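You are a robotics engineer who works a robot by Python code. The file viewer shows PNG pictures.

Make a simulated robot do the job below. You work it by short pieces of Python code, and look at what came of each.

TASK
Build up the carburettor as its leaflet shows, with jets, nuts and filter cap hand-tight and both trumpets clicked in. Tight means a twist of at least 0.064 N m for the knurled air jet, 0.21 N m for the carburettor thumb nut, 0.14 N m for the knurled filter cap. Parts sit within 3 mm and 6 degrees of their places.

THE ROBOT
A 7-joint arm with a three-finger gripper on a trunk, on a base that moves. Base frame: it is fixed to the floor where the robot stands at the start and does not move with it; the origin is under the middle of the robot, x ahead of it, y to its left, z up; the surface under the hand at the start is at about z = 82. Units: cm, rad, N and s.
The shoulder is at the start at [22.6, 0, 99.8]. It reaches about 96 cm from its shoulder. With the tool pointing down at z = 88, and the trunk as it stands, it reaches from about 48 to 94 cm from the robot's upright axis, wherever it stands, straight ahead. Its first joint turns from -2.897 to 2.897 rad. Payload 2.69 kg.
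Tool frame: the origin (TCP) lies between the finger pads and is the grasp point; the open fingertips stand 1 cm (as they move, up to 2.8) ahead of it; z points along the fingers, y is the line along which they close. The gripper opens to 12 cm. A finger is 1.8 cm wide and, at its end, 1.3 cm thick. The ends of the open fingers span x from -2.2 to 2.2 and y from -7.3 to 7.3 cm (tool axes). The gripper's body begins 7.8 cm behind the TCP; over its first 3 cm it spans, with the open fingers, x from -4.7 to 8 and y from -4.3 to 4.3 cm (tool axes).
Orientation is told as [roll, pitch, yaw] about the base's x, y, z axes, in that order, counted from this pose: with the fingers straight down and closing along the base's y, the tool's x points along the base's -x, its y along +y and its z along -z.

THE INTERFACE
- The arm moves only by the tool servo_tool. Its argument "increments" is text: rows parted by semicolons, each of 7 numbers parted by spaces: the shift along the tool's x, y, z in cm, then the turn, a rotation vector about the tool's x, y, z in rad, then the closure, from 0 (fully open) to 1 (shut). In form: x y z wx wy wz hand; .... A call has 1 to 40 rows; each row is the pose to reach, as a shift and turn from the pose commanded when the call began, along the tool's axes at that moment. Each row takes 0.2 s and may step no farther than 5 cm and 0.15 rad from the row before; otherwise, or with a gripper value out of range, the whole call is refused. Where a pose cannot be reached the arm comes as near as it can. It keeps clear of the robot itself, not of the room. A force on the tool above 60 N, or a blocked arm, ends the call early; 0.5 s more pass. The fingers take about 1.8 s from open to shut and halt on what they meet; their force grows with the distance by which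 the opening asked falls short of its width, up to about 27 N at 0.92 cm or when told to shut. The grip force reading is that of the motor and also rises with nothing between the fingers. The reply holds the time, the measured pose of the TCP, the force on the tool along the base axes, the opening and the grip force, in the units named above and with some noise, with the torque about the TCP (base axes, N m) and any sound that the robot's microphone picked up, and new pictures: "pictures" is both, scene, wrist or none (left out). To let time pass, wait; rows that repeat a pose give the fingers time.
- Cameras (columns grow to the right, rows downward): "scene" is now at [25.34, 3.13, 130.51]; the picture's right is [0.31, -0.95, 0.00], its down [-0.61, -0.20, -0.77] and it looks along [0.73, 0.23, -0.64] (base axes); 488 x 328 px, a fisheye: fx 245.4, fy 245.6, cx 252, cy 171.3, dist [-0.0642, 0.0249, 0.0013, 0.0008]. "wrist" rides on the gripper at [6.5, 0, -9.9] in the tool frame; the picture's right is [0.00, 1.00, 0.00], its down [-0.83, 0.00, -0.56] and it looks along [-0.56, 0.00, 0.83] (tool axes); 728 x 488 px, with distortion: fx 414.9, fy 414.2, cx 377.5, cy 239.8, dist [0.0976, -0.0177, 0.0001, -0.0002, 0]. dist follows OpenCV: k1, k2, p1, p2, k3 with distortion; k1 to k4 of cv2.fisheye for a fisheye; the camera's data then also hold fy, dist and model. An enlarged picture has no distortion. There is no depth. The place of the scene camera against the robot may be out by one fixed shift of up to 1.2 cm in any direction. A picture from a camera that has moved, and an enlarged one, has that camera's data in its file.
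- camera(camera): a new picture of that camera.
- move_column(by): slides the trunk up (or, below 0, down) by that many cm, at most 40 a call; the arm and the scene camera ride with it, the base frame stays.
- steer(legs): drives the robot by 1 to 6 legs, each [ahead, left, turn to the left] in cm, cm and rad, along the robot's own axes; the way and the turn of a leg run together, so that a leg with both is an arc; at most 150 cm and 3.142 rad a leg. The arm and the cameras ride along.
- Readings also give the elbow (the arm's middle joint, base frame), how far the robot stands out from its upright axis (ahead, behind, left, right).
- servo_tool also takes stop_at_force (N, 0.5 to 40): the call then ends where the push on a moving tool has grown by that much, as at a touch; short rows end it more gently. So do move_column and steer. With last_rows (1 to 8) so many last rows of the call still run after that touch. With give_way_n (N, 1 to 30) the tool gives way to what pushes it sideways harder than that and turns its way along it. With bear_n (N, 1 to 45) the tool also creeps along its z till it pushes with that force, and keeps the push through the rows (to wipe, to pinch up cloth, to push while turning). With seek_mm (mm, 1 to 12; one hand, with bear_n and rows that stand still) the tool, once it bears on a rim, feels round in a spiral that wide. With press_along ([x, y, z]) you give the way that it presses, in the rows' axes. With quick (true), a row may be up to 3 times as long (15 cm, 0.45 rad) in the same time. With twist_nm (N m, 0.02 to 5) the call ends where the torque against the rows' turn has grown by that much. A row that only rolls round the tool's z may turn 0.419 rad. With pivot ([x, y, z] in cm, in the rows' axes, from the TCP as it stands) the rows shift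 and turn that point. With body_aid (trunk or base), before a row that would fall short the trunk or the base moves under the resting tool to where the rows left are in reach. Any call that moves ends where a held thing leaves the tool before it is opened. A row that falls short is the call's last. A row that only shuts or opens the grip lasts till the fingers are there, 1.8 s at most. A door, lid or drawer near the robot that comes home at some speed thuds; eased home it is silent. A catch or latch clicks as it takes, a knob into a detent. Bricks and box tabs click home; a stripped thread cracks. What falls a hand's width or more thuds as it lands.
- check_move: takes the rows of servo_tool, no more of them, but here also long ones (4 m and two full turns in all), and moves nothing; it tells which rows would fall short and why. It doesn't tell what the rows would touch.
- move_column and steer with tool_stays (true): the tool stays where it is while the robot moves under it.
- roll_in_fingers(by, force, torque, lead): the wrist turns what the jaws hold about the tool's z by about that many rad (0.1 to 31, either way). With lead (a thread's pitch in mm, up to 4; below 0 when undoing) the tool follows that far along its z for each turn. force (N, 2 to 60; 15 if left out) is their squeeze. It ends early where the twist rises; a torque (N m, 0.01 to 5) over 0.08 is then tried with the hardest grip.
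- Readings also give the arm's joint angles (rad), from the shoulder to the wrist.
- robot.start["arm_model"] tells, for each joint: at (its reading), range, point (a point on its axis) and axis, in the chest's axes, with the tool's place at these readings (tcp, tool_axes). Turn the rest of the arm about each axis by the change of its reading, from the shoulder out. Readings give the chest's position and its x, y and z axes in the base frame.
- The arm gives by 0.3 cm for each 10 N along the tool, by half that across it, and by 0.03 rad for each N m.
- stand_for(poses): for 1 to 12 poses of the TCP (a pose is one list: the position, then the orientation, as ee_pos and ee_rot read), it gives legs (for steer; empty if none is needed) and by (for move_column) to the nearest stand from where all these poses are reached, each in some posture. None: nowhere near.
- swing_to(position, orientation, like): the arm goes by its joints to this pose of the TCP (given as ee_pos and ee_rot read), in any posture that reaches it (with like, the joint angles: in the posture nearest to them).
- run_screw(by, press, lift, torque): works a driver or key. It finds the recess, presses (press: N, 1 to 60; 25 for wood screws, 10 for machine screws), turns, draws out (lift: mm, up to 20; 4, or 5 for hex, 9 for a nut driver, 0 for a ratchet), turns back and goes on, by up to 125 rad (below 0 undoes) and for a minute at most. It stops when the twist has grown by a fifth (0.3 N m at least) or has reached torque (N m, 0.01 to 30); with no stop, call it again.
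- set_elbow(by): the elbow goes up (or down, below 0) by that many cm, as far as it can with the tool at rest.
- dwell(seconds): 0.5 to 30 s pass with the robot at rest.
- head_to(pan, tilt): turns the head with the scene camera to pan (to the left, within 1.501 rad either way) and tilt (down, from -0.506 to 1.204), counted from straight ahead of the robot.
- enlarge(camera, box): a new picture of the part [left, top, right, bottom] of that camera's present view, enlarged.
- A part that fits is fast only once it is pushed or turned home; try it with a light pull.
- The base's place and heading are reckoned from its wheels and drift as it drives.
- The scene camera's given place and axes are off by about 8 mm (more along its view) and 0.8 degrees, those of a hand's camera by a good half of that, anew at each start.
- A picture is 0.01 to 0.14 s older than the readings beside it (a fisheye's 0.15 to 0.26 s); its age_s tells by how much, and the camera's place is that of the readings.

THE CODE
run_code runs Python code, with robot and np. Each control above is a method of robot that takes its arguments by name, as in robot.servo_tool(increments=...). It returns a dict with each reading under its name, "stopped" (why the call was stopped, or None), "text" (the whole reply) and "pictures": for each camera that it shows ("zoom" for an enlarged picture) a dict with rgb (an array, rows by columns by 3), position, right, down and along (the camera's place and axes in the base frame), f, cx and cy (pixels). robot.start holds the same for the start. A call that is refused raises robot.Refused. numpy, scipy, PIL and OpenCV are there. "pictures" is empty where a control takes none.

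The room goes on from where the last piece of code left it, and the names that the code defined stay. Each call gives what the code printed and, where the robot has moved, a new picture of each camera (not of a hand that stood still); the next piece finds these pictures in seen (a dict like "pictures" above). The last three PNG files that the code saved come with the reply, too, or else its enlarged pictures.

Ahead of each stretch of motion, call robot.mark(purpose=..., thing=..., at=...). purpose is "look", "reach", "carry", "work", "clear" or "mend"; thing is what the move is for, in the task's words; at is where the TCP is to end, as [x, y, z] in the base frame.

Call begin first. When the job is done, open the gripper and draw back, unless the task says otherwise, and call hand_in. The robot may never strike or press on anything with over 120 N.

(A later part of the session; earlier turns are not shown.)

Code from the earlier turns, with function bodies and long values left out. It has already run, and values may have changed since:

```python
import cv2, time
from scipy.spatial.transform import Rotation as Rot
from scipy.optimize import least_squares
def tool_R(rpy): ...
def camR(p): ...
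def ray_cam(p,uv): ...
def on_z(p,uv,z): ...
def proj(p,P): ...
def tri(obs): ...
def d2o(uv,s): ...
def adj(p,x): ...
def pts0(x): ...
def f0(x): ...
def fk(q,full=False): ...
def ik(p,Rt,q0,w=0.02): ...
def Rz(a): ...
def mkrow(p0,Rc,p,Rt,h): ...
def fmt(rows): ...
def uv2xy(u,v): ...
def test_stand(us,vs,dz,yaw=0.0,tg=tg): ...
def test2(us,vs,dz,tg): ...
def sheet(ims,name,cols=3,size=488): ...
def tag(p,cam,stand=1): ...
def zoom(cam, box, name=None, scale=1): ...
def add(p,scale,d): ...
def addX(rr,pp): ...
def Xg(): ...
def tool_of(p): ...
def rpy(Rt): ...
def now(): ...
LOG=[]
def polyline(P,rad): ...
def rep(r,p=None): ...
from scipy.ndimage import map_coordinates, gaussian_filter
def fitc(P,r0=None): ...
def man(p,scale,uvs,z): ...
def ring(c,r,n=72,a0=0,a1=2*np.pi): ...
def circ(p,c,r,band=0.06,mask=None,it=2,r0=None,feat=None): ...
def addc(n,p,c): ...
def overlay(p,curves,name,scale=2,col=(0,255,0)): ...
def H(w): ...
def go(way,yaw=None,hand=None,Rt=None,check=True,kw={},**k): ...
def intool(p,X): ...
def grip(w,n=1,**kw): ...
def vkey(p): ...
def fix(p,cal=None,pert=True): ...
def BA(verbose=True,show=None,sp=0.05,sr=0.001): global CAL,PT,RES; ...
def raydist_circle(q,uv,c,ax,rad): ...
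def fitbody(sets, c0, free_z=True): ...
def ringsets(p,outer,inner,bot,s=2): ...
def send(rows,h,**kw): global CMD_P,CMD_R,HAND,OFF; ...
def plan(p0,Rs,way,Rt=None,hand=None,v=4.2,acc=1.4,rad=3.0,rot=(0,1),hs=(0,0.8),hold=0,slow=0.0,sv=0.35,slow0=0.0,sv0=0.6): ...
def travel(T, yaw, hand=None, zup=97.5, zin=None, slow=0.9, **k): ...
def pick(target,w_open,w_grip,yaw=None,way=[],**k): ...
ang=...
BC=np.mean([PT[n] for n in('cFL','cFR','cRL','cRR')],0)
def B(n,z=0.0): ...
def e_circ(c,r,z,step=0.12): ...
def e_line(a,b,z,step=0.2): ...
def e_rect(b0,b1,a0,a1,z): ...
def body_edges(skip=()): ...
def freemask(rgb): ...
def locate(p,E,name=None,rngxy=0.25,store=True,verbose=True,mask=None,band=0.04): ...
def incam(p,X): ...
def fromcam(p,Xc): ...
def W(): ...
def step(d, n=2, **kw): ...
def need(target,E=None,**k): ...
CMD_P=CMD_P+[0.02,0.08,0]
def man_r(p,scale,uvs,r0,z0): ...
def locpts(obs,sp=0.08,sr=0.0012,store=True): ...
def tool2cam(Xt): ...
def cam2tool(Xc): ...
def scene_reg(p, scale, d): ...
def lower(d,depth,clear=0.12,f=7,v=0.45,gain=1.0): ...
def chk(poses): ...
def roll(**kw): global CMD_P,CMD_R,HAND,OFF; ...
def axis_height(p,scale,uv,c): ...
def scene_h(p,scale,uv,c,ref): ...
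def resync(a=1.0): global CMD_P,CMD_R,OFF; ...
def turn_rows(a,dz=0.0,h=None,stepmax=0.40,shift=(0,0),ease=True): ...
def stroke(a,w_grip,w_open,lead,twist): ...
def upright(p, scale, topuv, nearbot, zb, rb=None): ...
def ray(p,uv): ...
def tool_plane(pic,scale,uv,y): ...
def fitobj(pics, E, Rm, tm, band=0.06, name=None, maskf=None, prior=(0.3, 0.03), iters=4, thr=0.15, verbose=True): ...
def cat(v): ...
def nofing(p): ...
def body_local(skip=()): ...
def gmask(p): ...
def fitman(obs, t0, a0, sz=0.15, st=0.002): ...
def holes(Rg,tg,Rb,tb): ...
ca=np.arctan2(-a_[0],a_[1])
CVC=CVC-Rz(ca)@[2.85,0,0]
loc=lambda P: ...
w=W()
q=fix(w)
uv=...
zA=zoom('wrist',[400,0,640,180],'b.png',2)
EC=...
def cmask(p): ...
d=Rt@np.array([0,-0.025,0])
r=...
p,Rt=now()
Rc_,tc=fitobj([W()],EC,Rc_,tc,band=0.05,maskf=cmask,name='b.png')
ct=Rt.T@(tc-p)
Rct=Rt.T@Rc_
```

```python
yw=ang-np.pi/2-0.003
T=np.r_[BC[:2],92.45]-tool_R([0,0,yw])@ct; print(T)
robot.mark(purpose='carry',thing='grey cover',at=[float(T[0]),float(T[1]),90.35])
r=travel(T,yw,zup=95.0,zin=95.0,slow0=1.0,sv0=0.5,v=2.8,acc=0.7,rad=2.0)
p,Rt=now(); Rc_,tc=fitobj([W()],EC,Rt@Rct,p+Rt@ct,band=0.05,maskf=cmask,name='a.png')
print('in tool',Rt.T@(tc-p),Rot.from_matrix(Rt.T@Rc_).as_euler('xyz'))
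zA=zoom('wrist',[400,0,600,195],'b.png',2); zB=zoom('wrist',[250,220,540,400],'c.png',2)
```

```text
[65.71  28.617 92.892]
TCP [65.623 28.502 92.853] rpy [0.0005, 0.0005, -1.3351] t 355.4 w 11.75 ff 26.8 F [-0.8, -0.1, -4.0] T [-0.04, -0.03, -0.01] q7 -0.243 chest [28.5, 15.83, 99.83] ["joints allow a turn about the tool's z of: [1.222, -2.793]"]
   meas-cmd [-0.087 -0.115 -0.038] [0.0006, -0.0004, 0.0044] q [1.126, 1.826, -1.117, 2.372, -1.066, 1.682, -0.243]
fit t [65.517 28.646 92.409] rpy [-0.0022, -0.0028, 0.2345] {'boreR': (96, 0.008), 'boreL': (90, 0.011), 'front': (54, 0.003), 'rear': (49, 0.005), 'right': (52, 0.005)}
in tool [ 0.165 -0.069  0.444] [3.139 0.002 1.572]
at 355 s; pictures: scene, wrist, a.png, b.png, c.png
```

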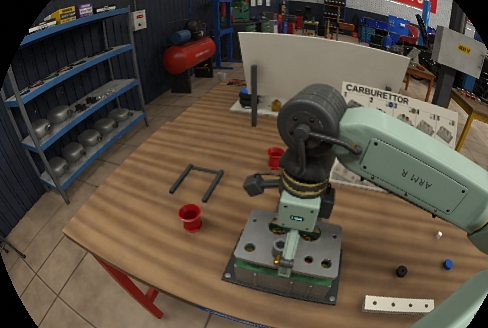

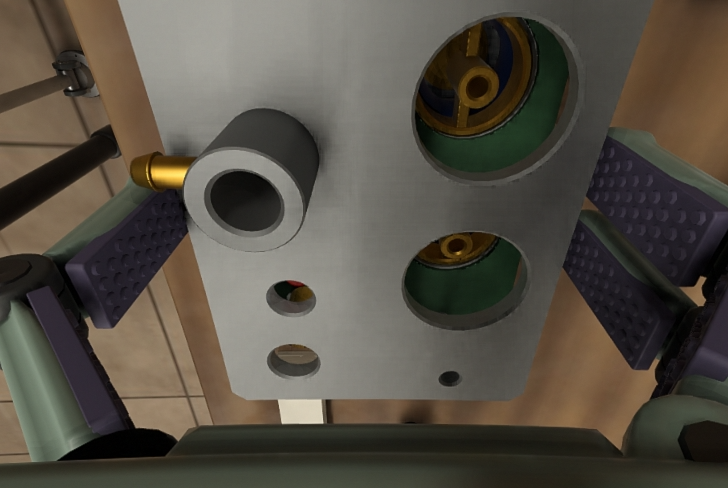

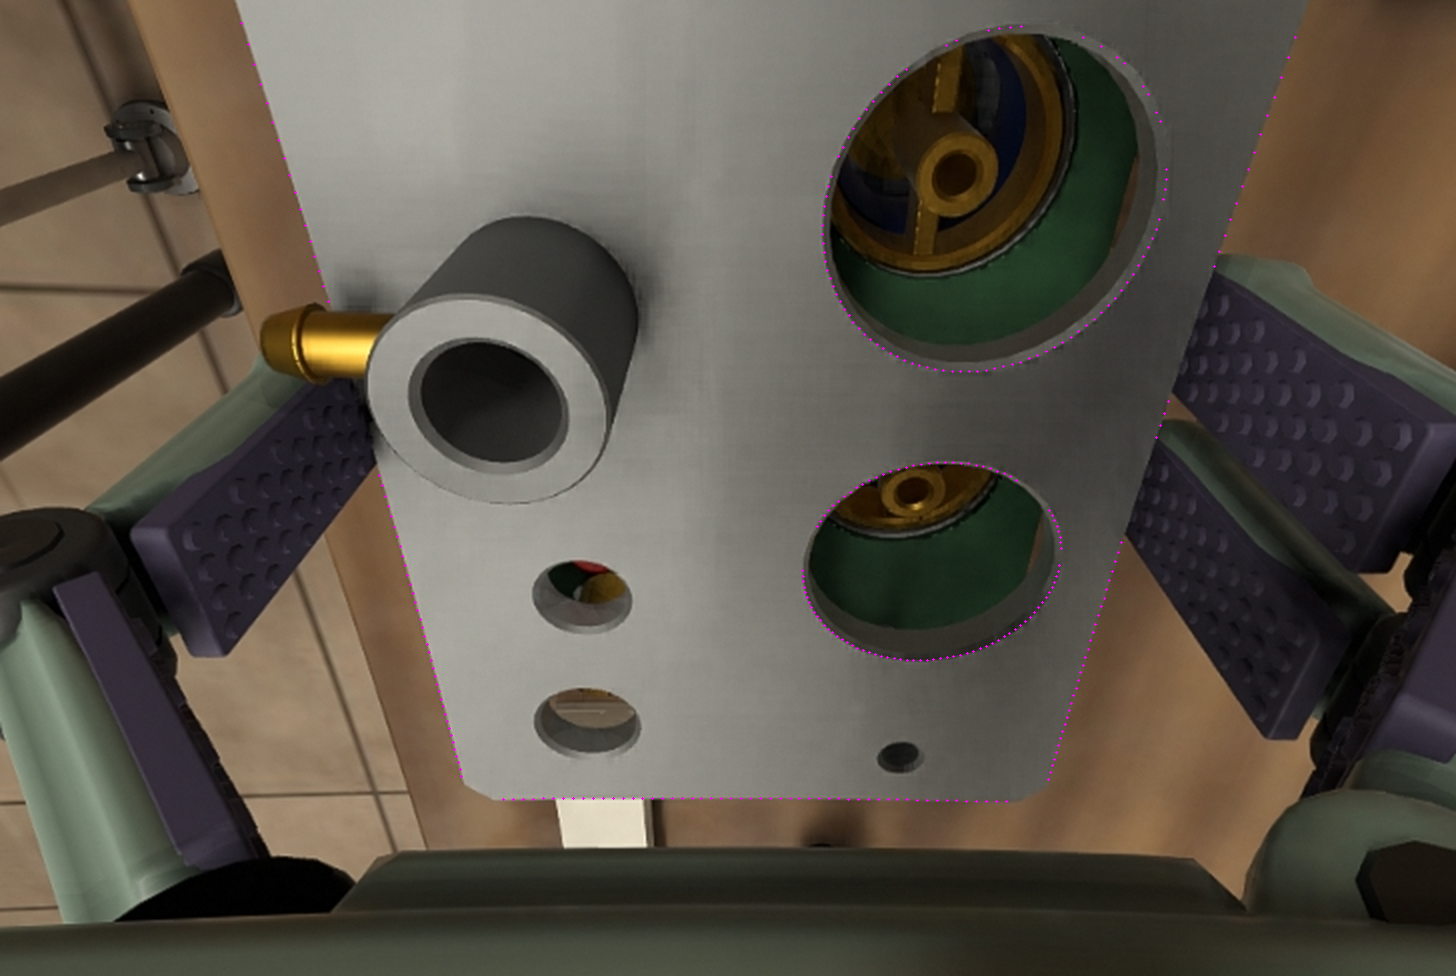

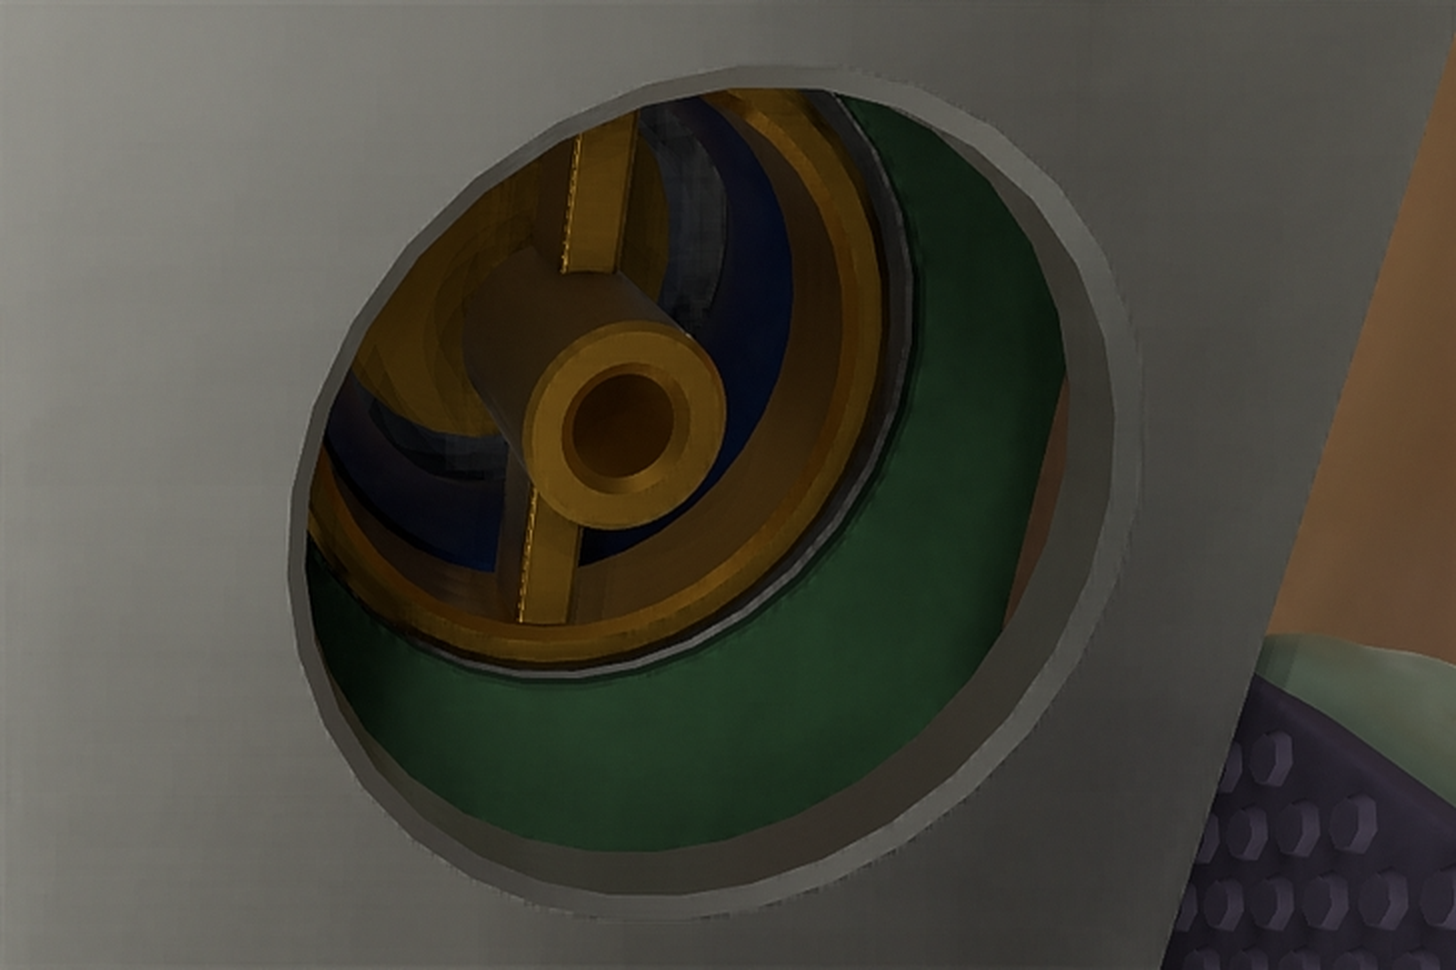

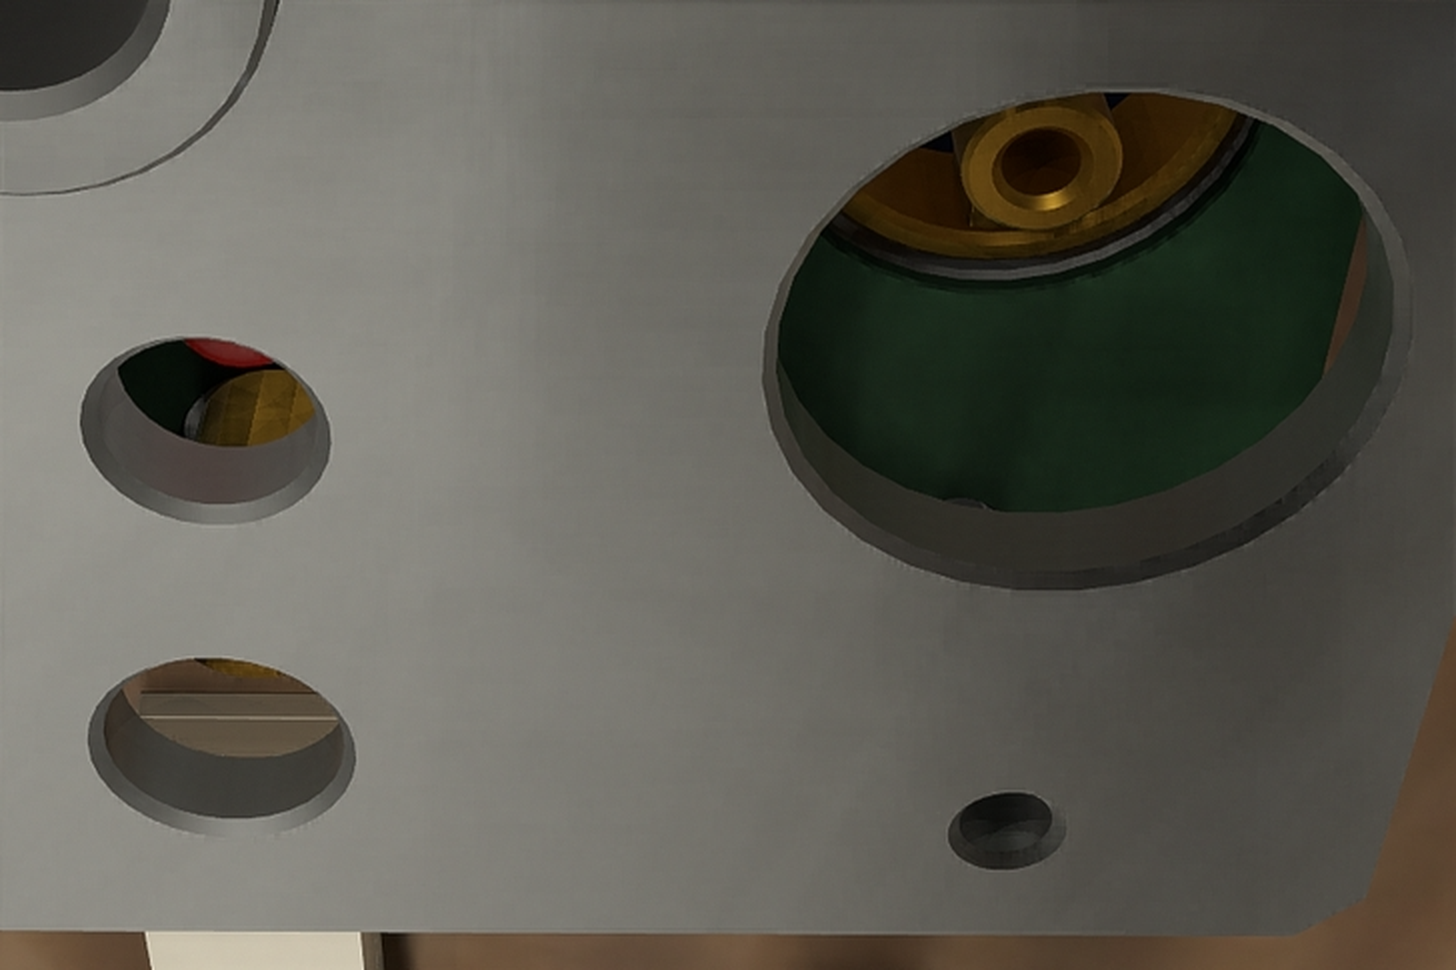

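```python
zB=zoom('wrist',[405,225,535,300],'c.png',2); zA=zoom('wrist',[410,20,580,150],'b.png',2)
```

```text
at 355 s; pictures: c.png, b.png
```

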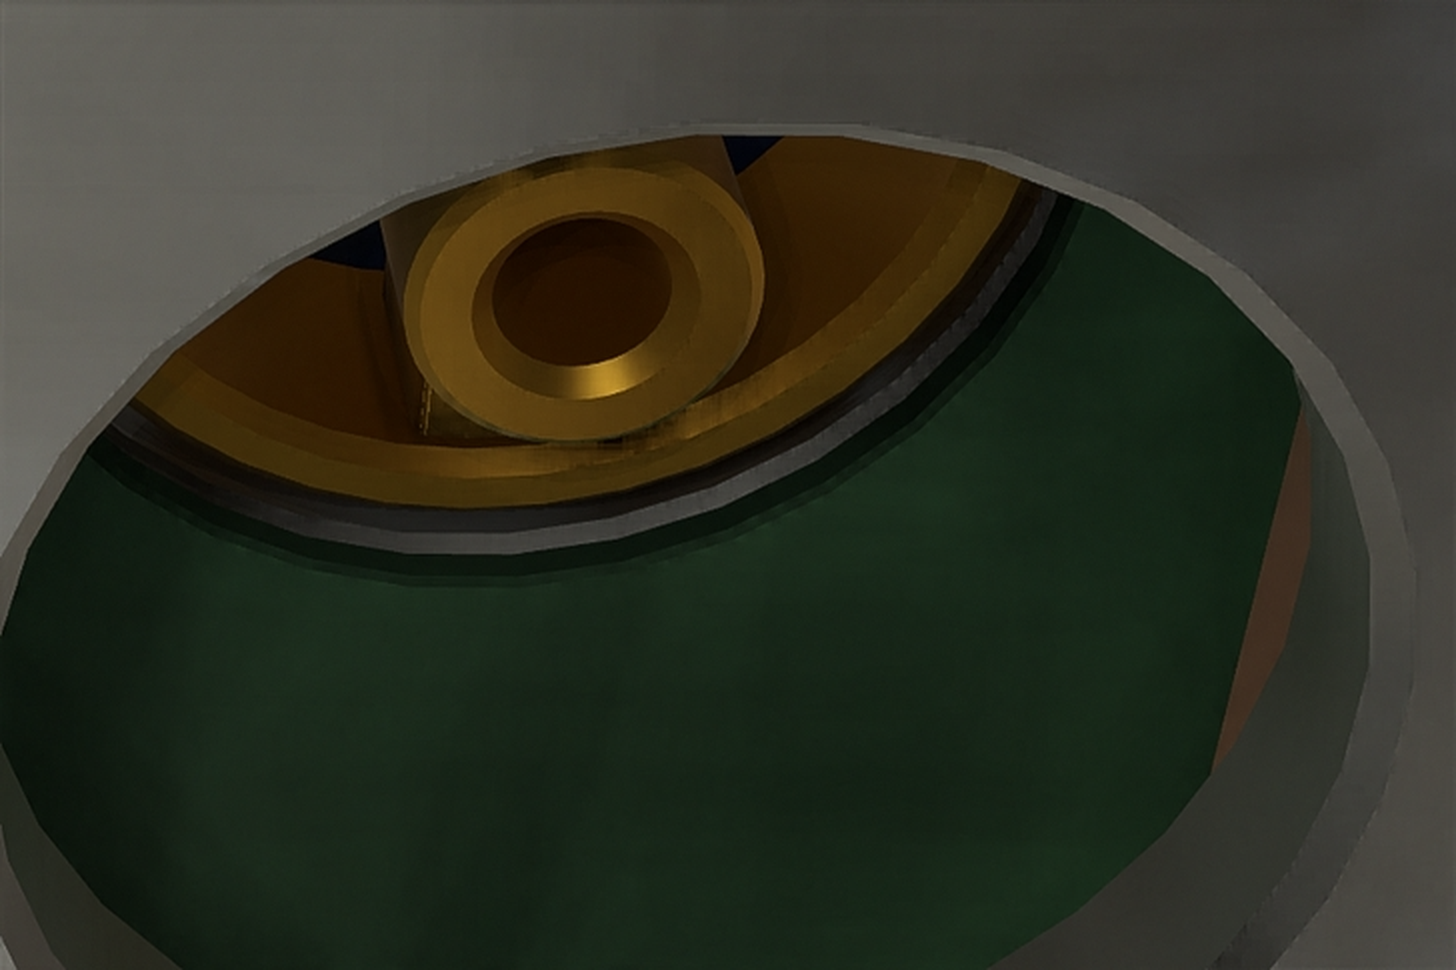

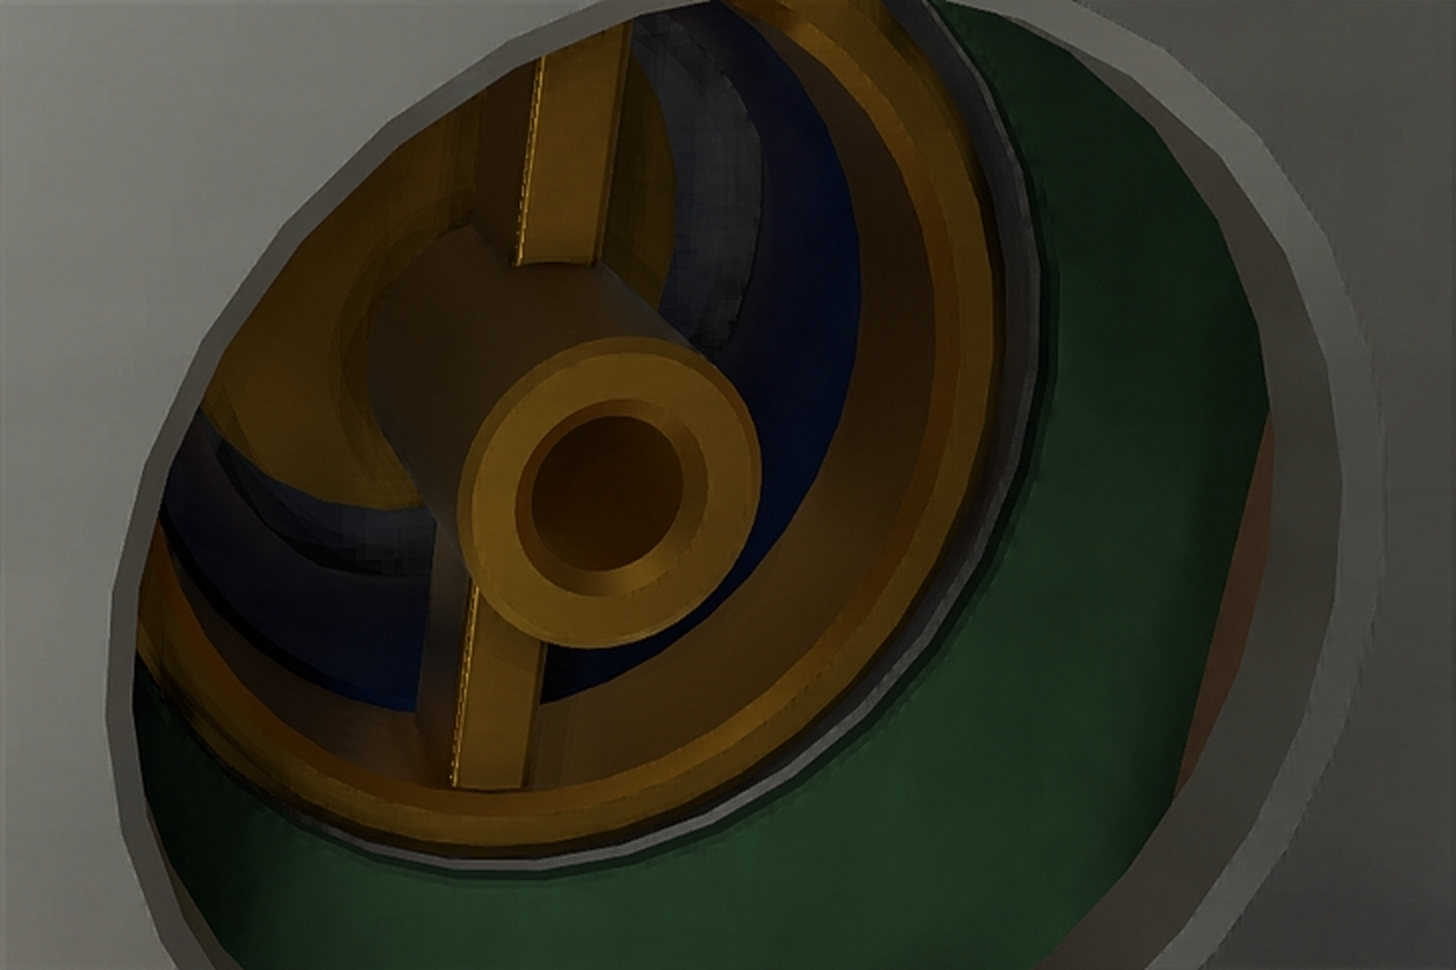

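```python
obs=[(zA,2,[(1029,270),(1028,360),(1015,465),(975,565),(930,630),(870,700),(790,765),(700,817),(620,845),(520,860),(440,857),(340,826),(1010,165),(975,80)],'c',(2.85,2.9,2.05,-0.1)),
(zB,2,[(400,532),(490,533),(590,522),(700,495),(800,447),(900,378),(960,320),(1040,215),(290,508)],'c',(2.85,-2.9,2.05,-0.1))]
Rb,tb=fitman(obs,BC,ang)
hh=holes(Rc_,tc-[0,0,0.8],Rb,tb)
for nm,pic,uv_ in (('L',zA,(612,497)),('R',zB,(587,305))):
    print(nm,Rb.T@(on_z(fix(pic,pert=False),d2o(uv_,2),tb[2]+1.23)-tb))
print('gasket rear',[ (Rb.T@(on_z(fix(pic,pert=False),d2o(uv_,2),tb[2]+0.2)-tb)).round(2) for pic,uv_ in ((zA,(1268,415)),(zA,(1175,795)),(zB,(1302,402)),(zB,(1212,768)))])
w=LOG[-7][1]; print(LOG[-7][0]['time_s'],[l[0]['time_s'] for l in LOG[-10:]])
```

```text
body [65.58  28.723 88.918] ang 0.2368 tilt [-0.0017, -0.0006] res [-0.02 -0.01  0.03  0.03  0.01  0.01 -0.01 -0.   -0.01 -0.01 -0.01 -0.02 -0.02 -0.01  0.01  0.    0.    0.01 -0.   -0.   -0.01  0.01 -0.  ]
studR need (b,a,z) [ 0.096  0.07  -0.802]
studL need (b,a,z) [ 0.061  0.07  -0.795]
L [2.838 2.836 1.235]
R [ 2.881 -2.984  1.224]
gasket rear [array([5.84, 2.95, 0.2 ]), array([5.84, 1.3 , 0.2 ]), array([ 5.83, -4.11,  0.19]), array([ 5.83, -5.86,  0.19])]
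344.7 [336.5, 341.0, 341.9, 344.7, 345.4, 348.4, 349.5, 350.6, 351.5, 355.4]
at 355 s; pictures: none, as the robot has not moved
```

```python
TUB={'L':np.array([2.838,2.836,1.23]),'R':np.array([2.881,-2.984,1.23])}
d=(hh['studR']+hh['studL'])/2; l=np.r_[d[:2]*0.45,0]
r=go([CMD_P+l+[0,0,-0.1],CMD_P+l+[0,0,-0.6]],v=0.25,acc=0.3,rad=0.03,kw=dict(stop_at_force=4))
p,Rt=now(); Rc_,tc=fitobj([W()],EC,Rt@Rct,p+Rt@ct,band=0.05,maskf=cmask)
print('in tool',Rt.T@(tc-p),Rot.from_matrix(Rt.T@Rc_).as_euler('xyz'))
zB=zoom('wrist',[405,225,535,300],'c.png',2); zA=zoom('wrist',[410,30,580,160],'b.png',2); z3=zoom('scene',[222,200,350,300],'a.png',2)
```

```text
TCP [65.512 28.476 92.346] rpy [-0.0023, 0.0016, -1.3352] t 356.5 w 11.75 ff 27.1 F [0.2, -0.3, -4.1] T [0.01, -0.03, -0.02] q7 -0.241 chest [28.49, 15.83, 99.83] ["joints allow a turn about the tool's z of: [1.222, -2.793]"]
   meas-cmd [-0.224 -0.18   0.054] [0.0011, 0.0026, 0.0042] q [1.127, 1.82, -1.127, 2.382, -1.077, 1.676, -0.241]
fit t [65.405 28.618 91.9  ] rpy [-0.0012, -0.0004, 0.2343] {'boreR': (87, 0.007), 'boreL': (88, 0.008), 'front': (55, 0.003), 'rear': (49, 0.004), 'right': (52, 0.005)}
in tool [ 0.162 -0.07   0.447] [3.139 0.003 1.572]
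at 357 s; pictures: scene, wrist, c.png, b.png, a.png
```

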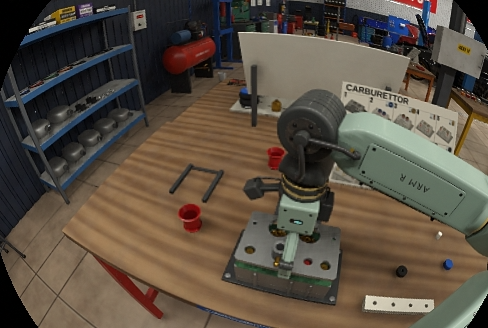

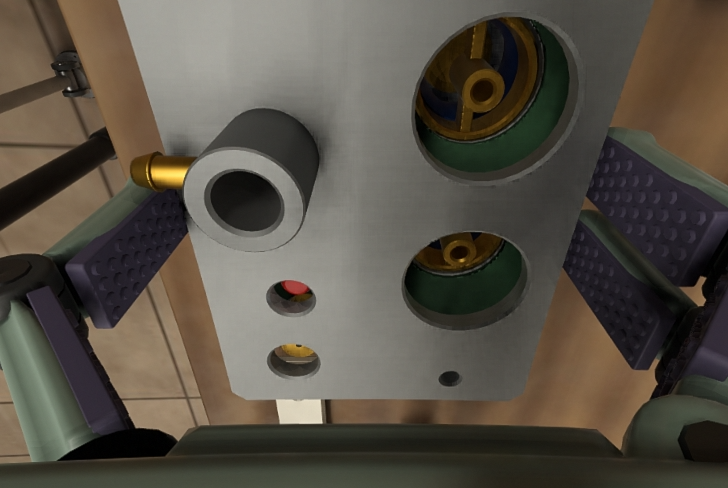

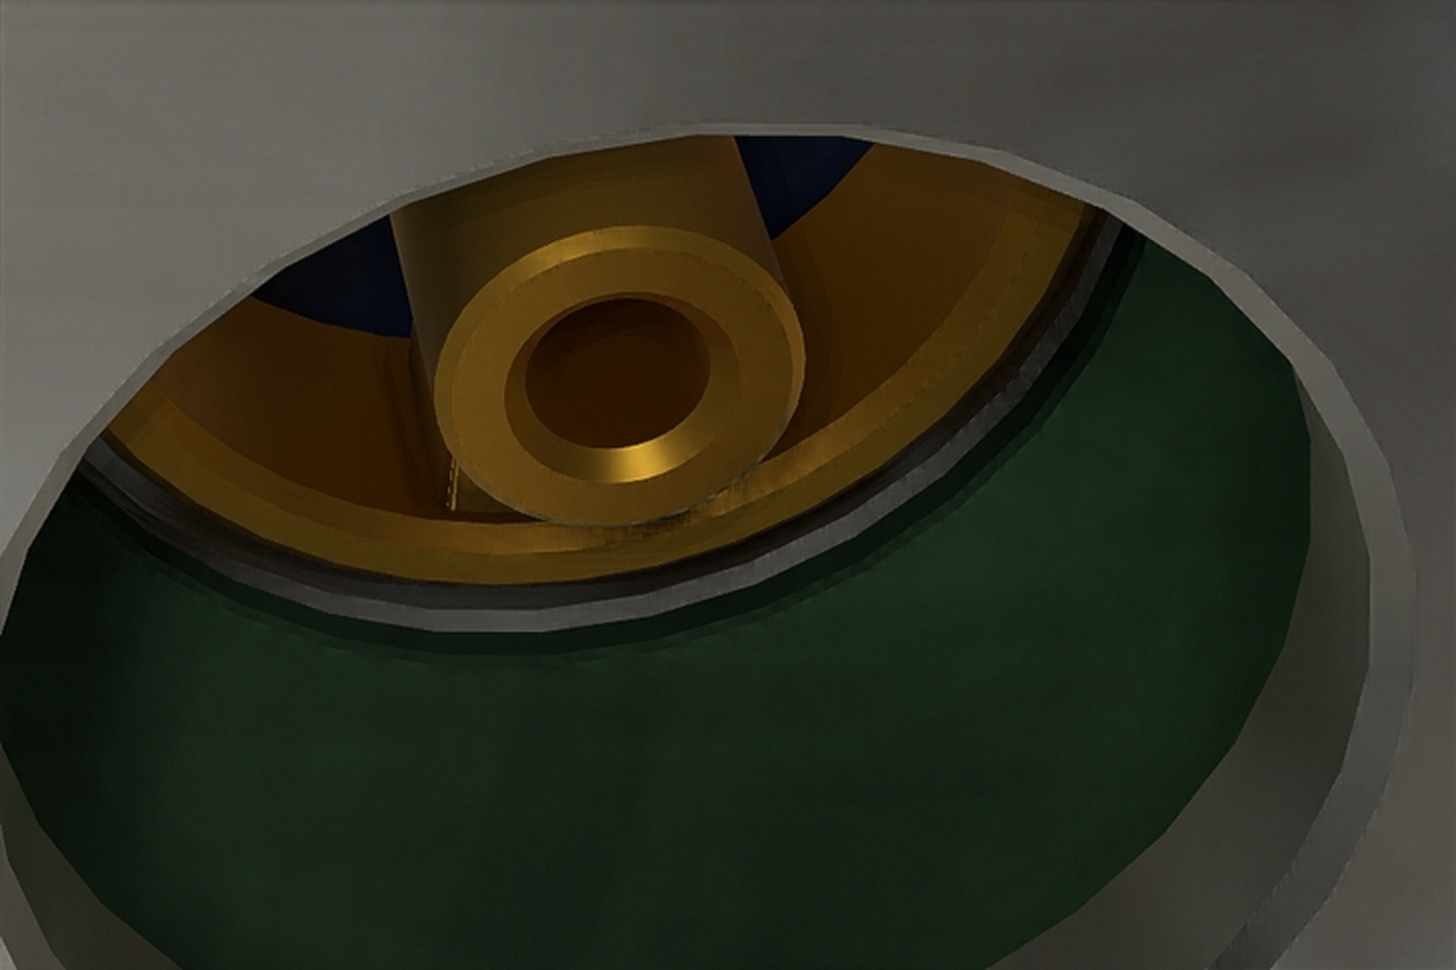

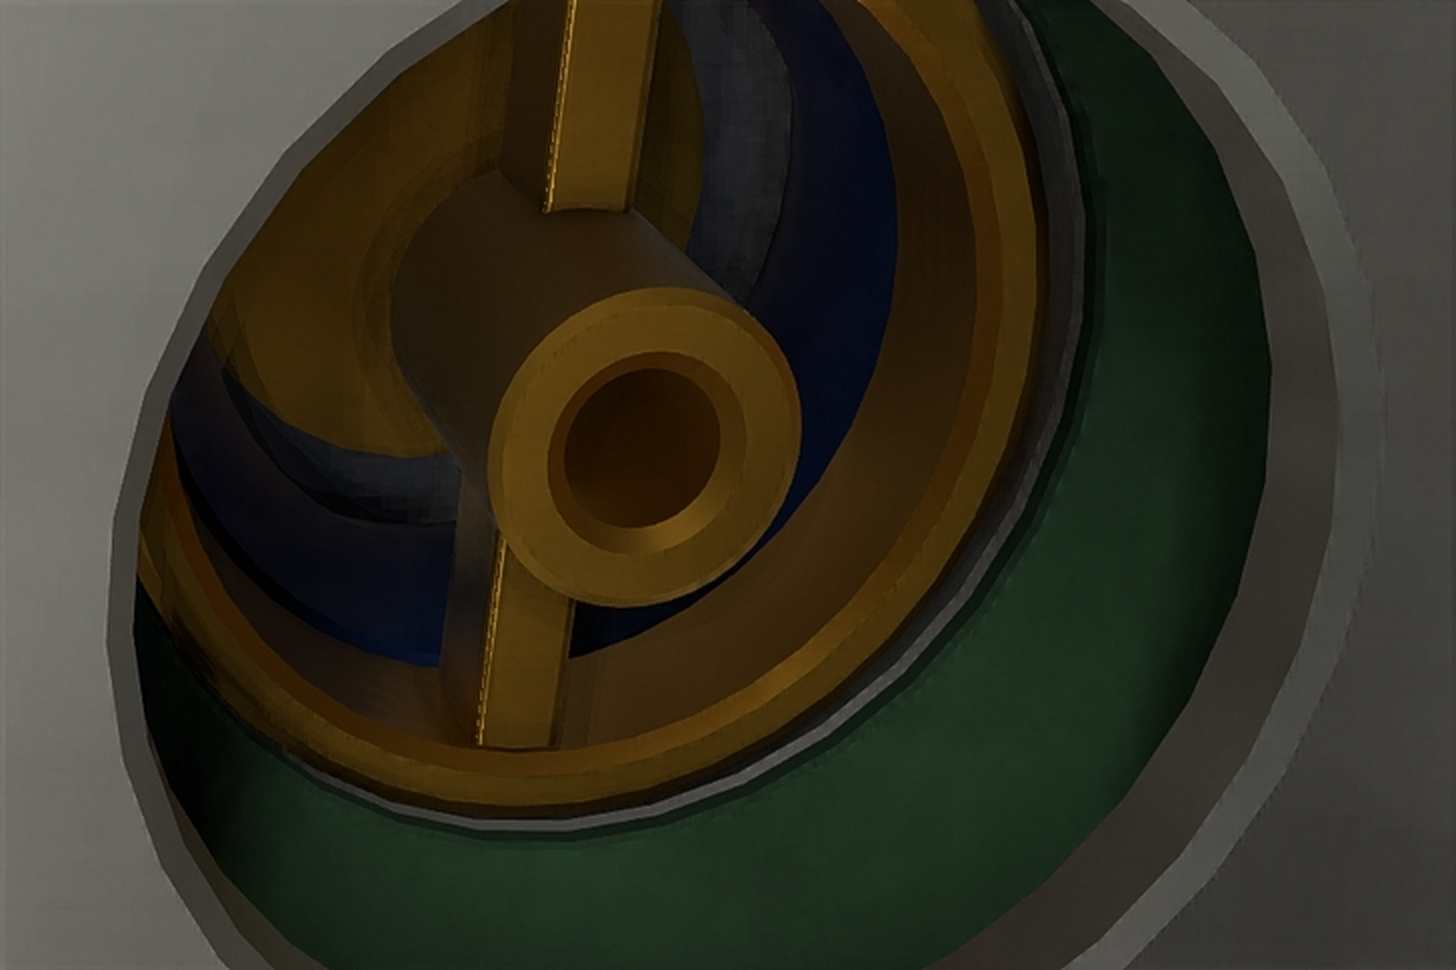

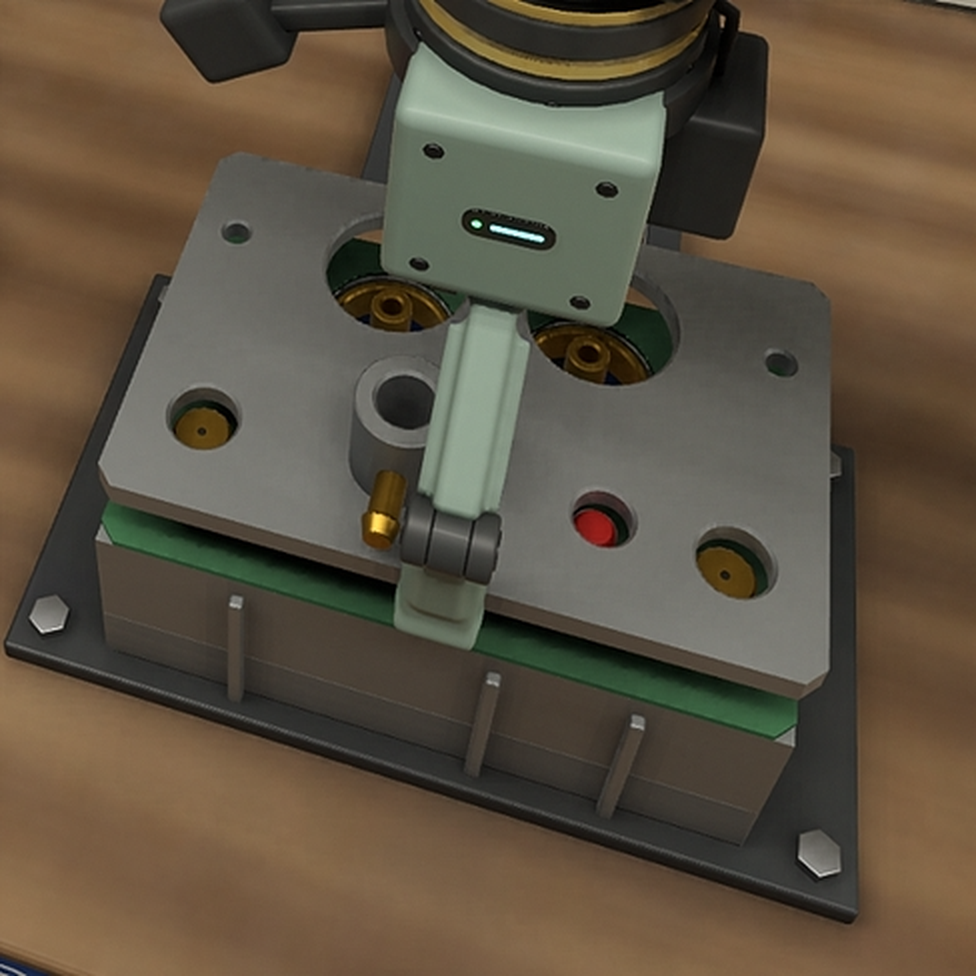

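```python
def fitpts(obs,t0,a0,sz=0.15,st=0.002):
    def f(x):
        R_=Rot.from_rotvec([x[4],x[5],0]).as_matrix()@Rz(a0+x[3]); t=t0+x[:3]; r=[]
        for pic,s,uv_,X in obs:
            q=fix(pic,pert=False); o=R_.T@(q['position']-t); dd=ray(q,d2o(uv_,s))[0]@R_; P=o+dd*(X[2]-o[2])/dd[2]; r+=list(P[:2]-X[:2])
        return np.r_[np.array(r)/0.008,x[2]/sz,x[4:]/st]
    s=least_squares(f,np.zeros(6),x_scale=[.1]*3+[.003]*3); x=s.x
    print('body',(t0+x[:3]).round(3),'ang %.4f'%(a0+x[3]),'res',(s.fun[:-3]*0.008).round(3))
    return Rot.from_rotvec([x[4],x[5],0]).as_matrix()@Rz(a0+x[3]),t0+x[:3]
Rb,tb=fitpts([(zA,2,(647,453),TUB['L']),(zB,2,(622,387),TUB['R'])],BC,ang)
hh=holes(Rc_,tc-[0,0,0.8],Rb,tb)
```

```text
body [65.494 28.72  88.889] ang 0.2360 res [ 0. -0. -0.  0.]
studR need (b,a,z) [ 0.123  0.083 -0.321]
studL need (b,a,z) [ 0.097  0.083 -0.302]
at 357 s; pictures: none, as the robot has not moved
```

```python
d=(hh['studR']+hh['studL'])/2; l=np.r_[d[:2]*0.75,0]
r=go([CMD_P+l+[0,0,-0.02],CMD_P+l+[0,0,-2.3]],v=0.35,acc=0.3,rad=0.02,slow0=0.6,sv0=0.12,slow=0.4,sv=0.2,kw=dict(stop_at_force=7))
p,Rt=now(); Rc_,tc=fitobj([W()],EC,Rt@Rct,p+Rt@ct,band=0.05,maskf=cmask)
print('in tool',Rt.T@(tc-p),Rot.from_matrix(Rt.T@Rc_).as_euler('xyz'))
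zB=zoom('wrist',[250,220,540,420],'c.png',2); z3=zoom('scene',[222,200,350,300],'a.png',2)
```

```text
TCP [65.727 28.674 90.249] rpy [-0.0009, 0.0027, -1.333] t 359.6 w 11.75 ff 26.9 F [-0.3, -0.4, -2.8] T [-0.01, 0.0, 0.01] STOPPED: stopped in row 12: the force on the tool changed by as much as was asked; the commanded pose now lies on the row's line, as far along as the tool got q7 -0.236 chest [28.48, 15.83, 99.83] ["joints allow a turn about the tool's z of: [1.396, -2.793]", "stopped in row 12: the force on the tool changed by as much as was asked; the commanded pose now lies on the row's line, as far along as the tool got"]
   meas-cmd [-0.075 -0.062  0.054] [0.0025, 0.0015, 0.0065] q [1.126, 1.799, -1.18, 2.403, -1.127, 1.649, -0.236]
fit t [65.619 28.822 89.808] rpy [-0.0008, -0.0023, 0.2367] {'boreR': (92, 0.006), 'boreL': (95, 0.01), 'front': (55, 0.003), 'rear': (49, 0.006), 'right': (44, 0.006)}
in tool [ 0.168 -0.071  0.442] [3.138 0.003 1.572]
at 360 s; pictures: scene, wrist, c.png, a.png
```

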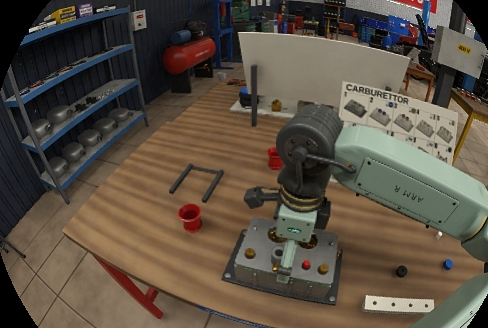

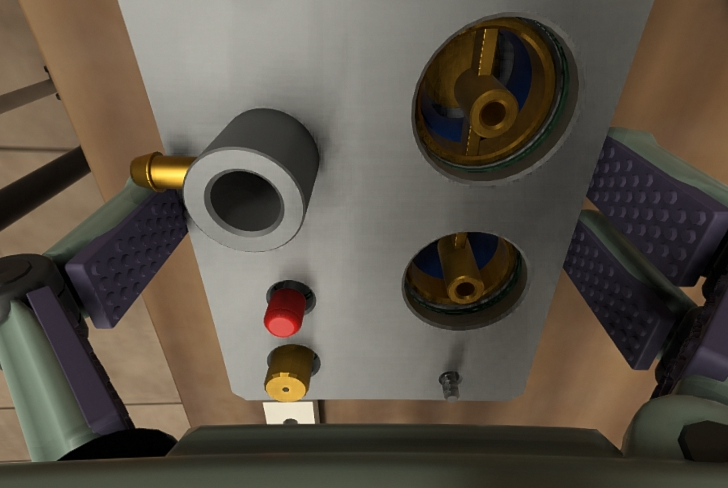

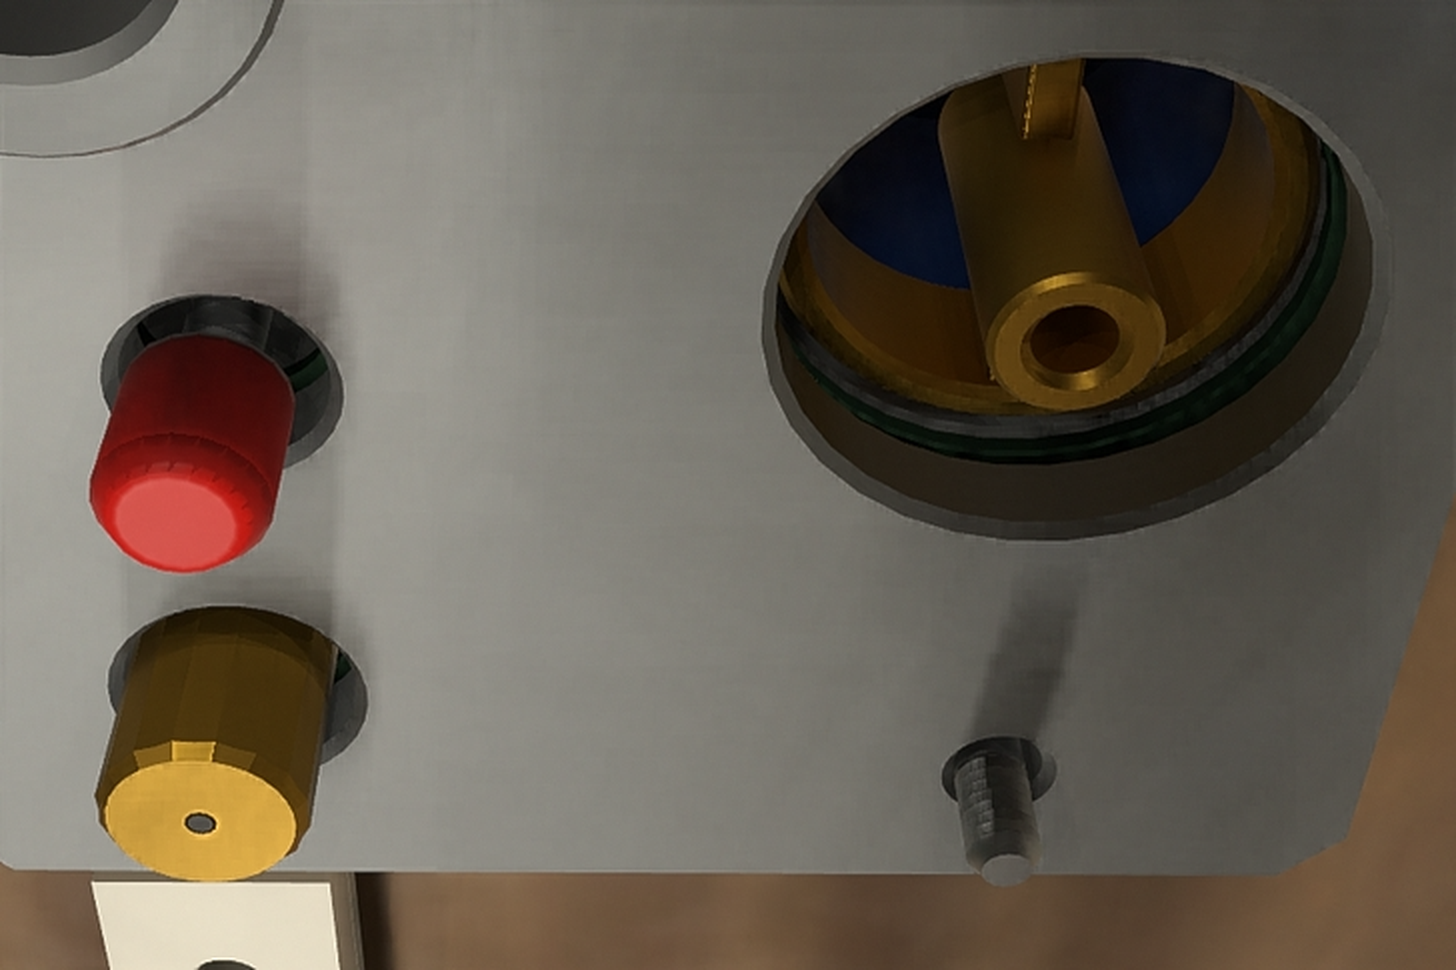

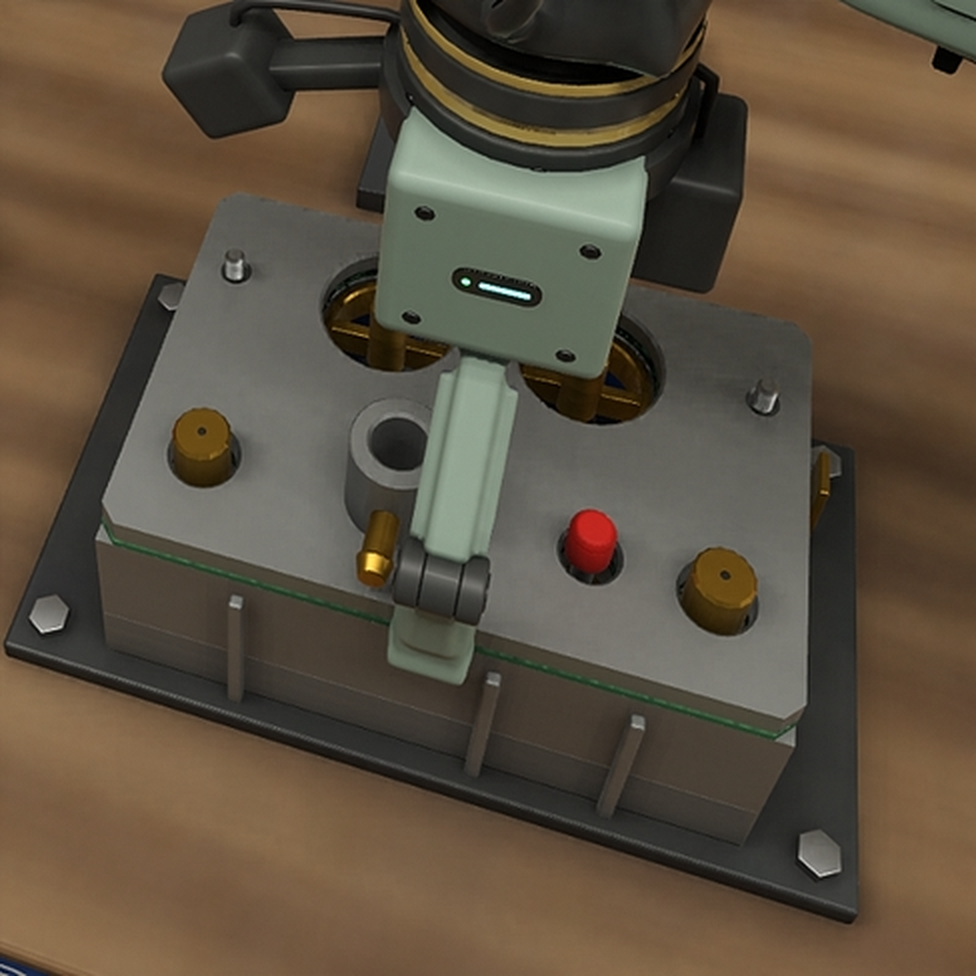

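```python
robot.mark(purpose='clear',thing='grey cover',at=[65.7,28.7,90.3])
r=grip(12.03,2)
p,Rt=now(); Rc_,tc=fitobj([W()],EC,Rc_,tc,band=0.12,maskf=cmask); Rc_,tc=fitobj([W()],EC,Rc_,tc,band=0.05,maskf=cmask)
print('in tool',Rt.T@(tc-p))
zs=zoom('wrist',[400,340,500,420],'c.png',2)
zn=zoom('scene',[385,255,417,287],'a.png',2); z3=zoom('scene',[222,200,350,300],'b.png',2)
```

```text
TCP [65.727 28.675 90.248] rpy [-0.0007, 0.0029, -1.3333] t 360.2 w 11.97 ff 0.0 F [0.0, -0.6, -0.4] T [0.0, 0.0, 0.0] q7 -0.236 chest [28.48, 15.82, 99.84] ['mean force: [-0.03, -0.1, -0.94]', "joints allow a turn about the tool's z of: [1.396, -2.793]"]
   meas-cmd [-0.076 -0.061  0.054] [0.0026, 0.0013, 0.0062] q [1.126, 1.799, -1.18, 2.403, -1.127, 1.649, -0.236]
fit t [65.626 28.806 89.802] rpy [0.0001, -0.0001, 0.2354] {'boreR': (95, 0.01), 'boreL': (91, 0.011), 'front': (55, 0.002), 'rear': (48, 0.005), 'right': (44, 0.003)}
fit t [65.613 28.82  89.807] rpy [-0.0006, -0.0023, 0.2362] {'boreR': (91, 0.009), 'boreL': (95, 0.011), 'front': (55, 0.003), 'rear': (47, 0.006), 'right': (44, 0.005)}
in tool [ 0.167 -0.076  0.442]
at 360 s; pictures: scene, wrist, c.png, a.png, b.png
```

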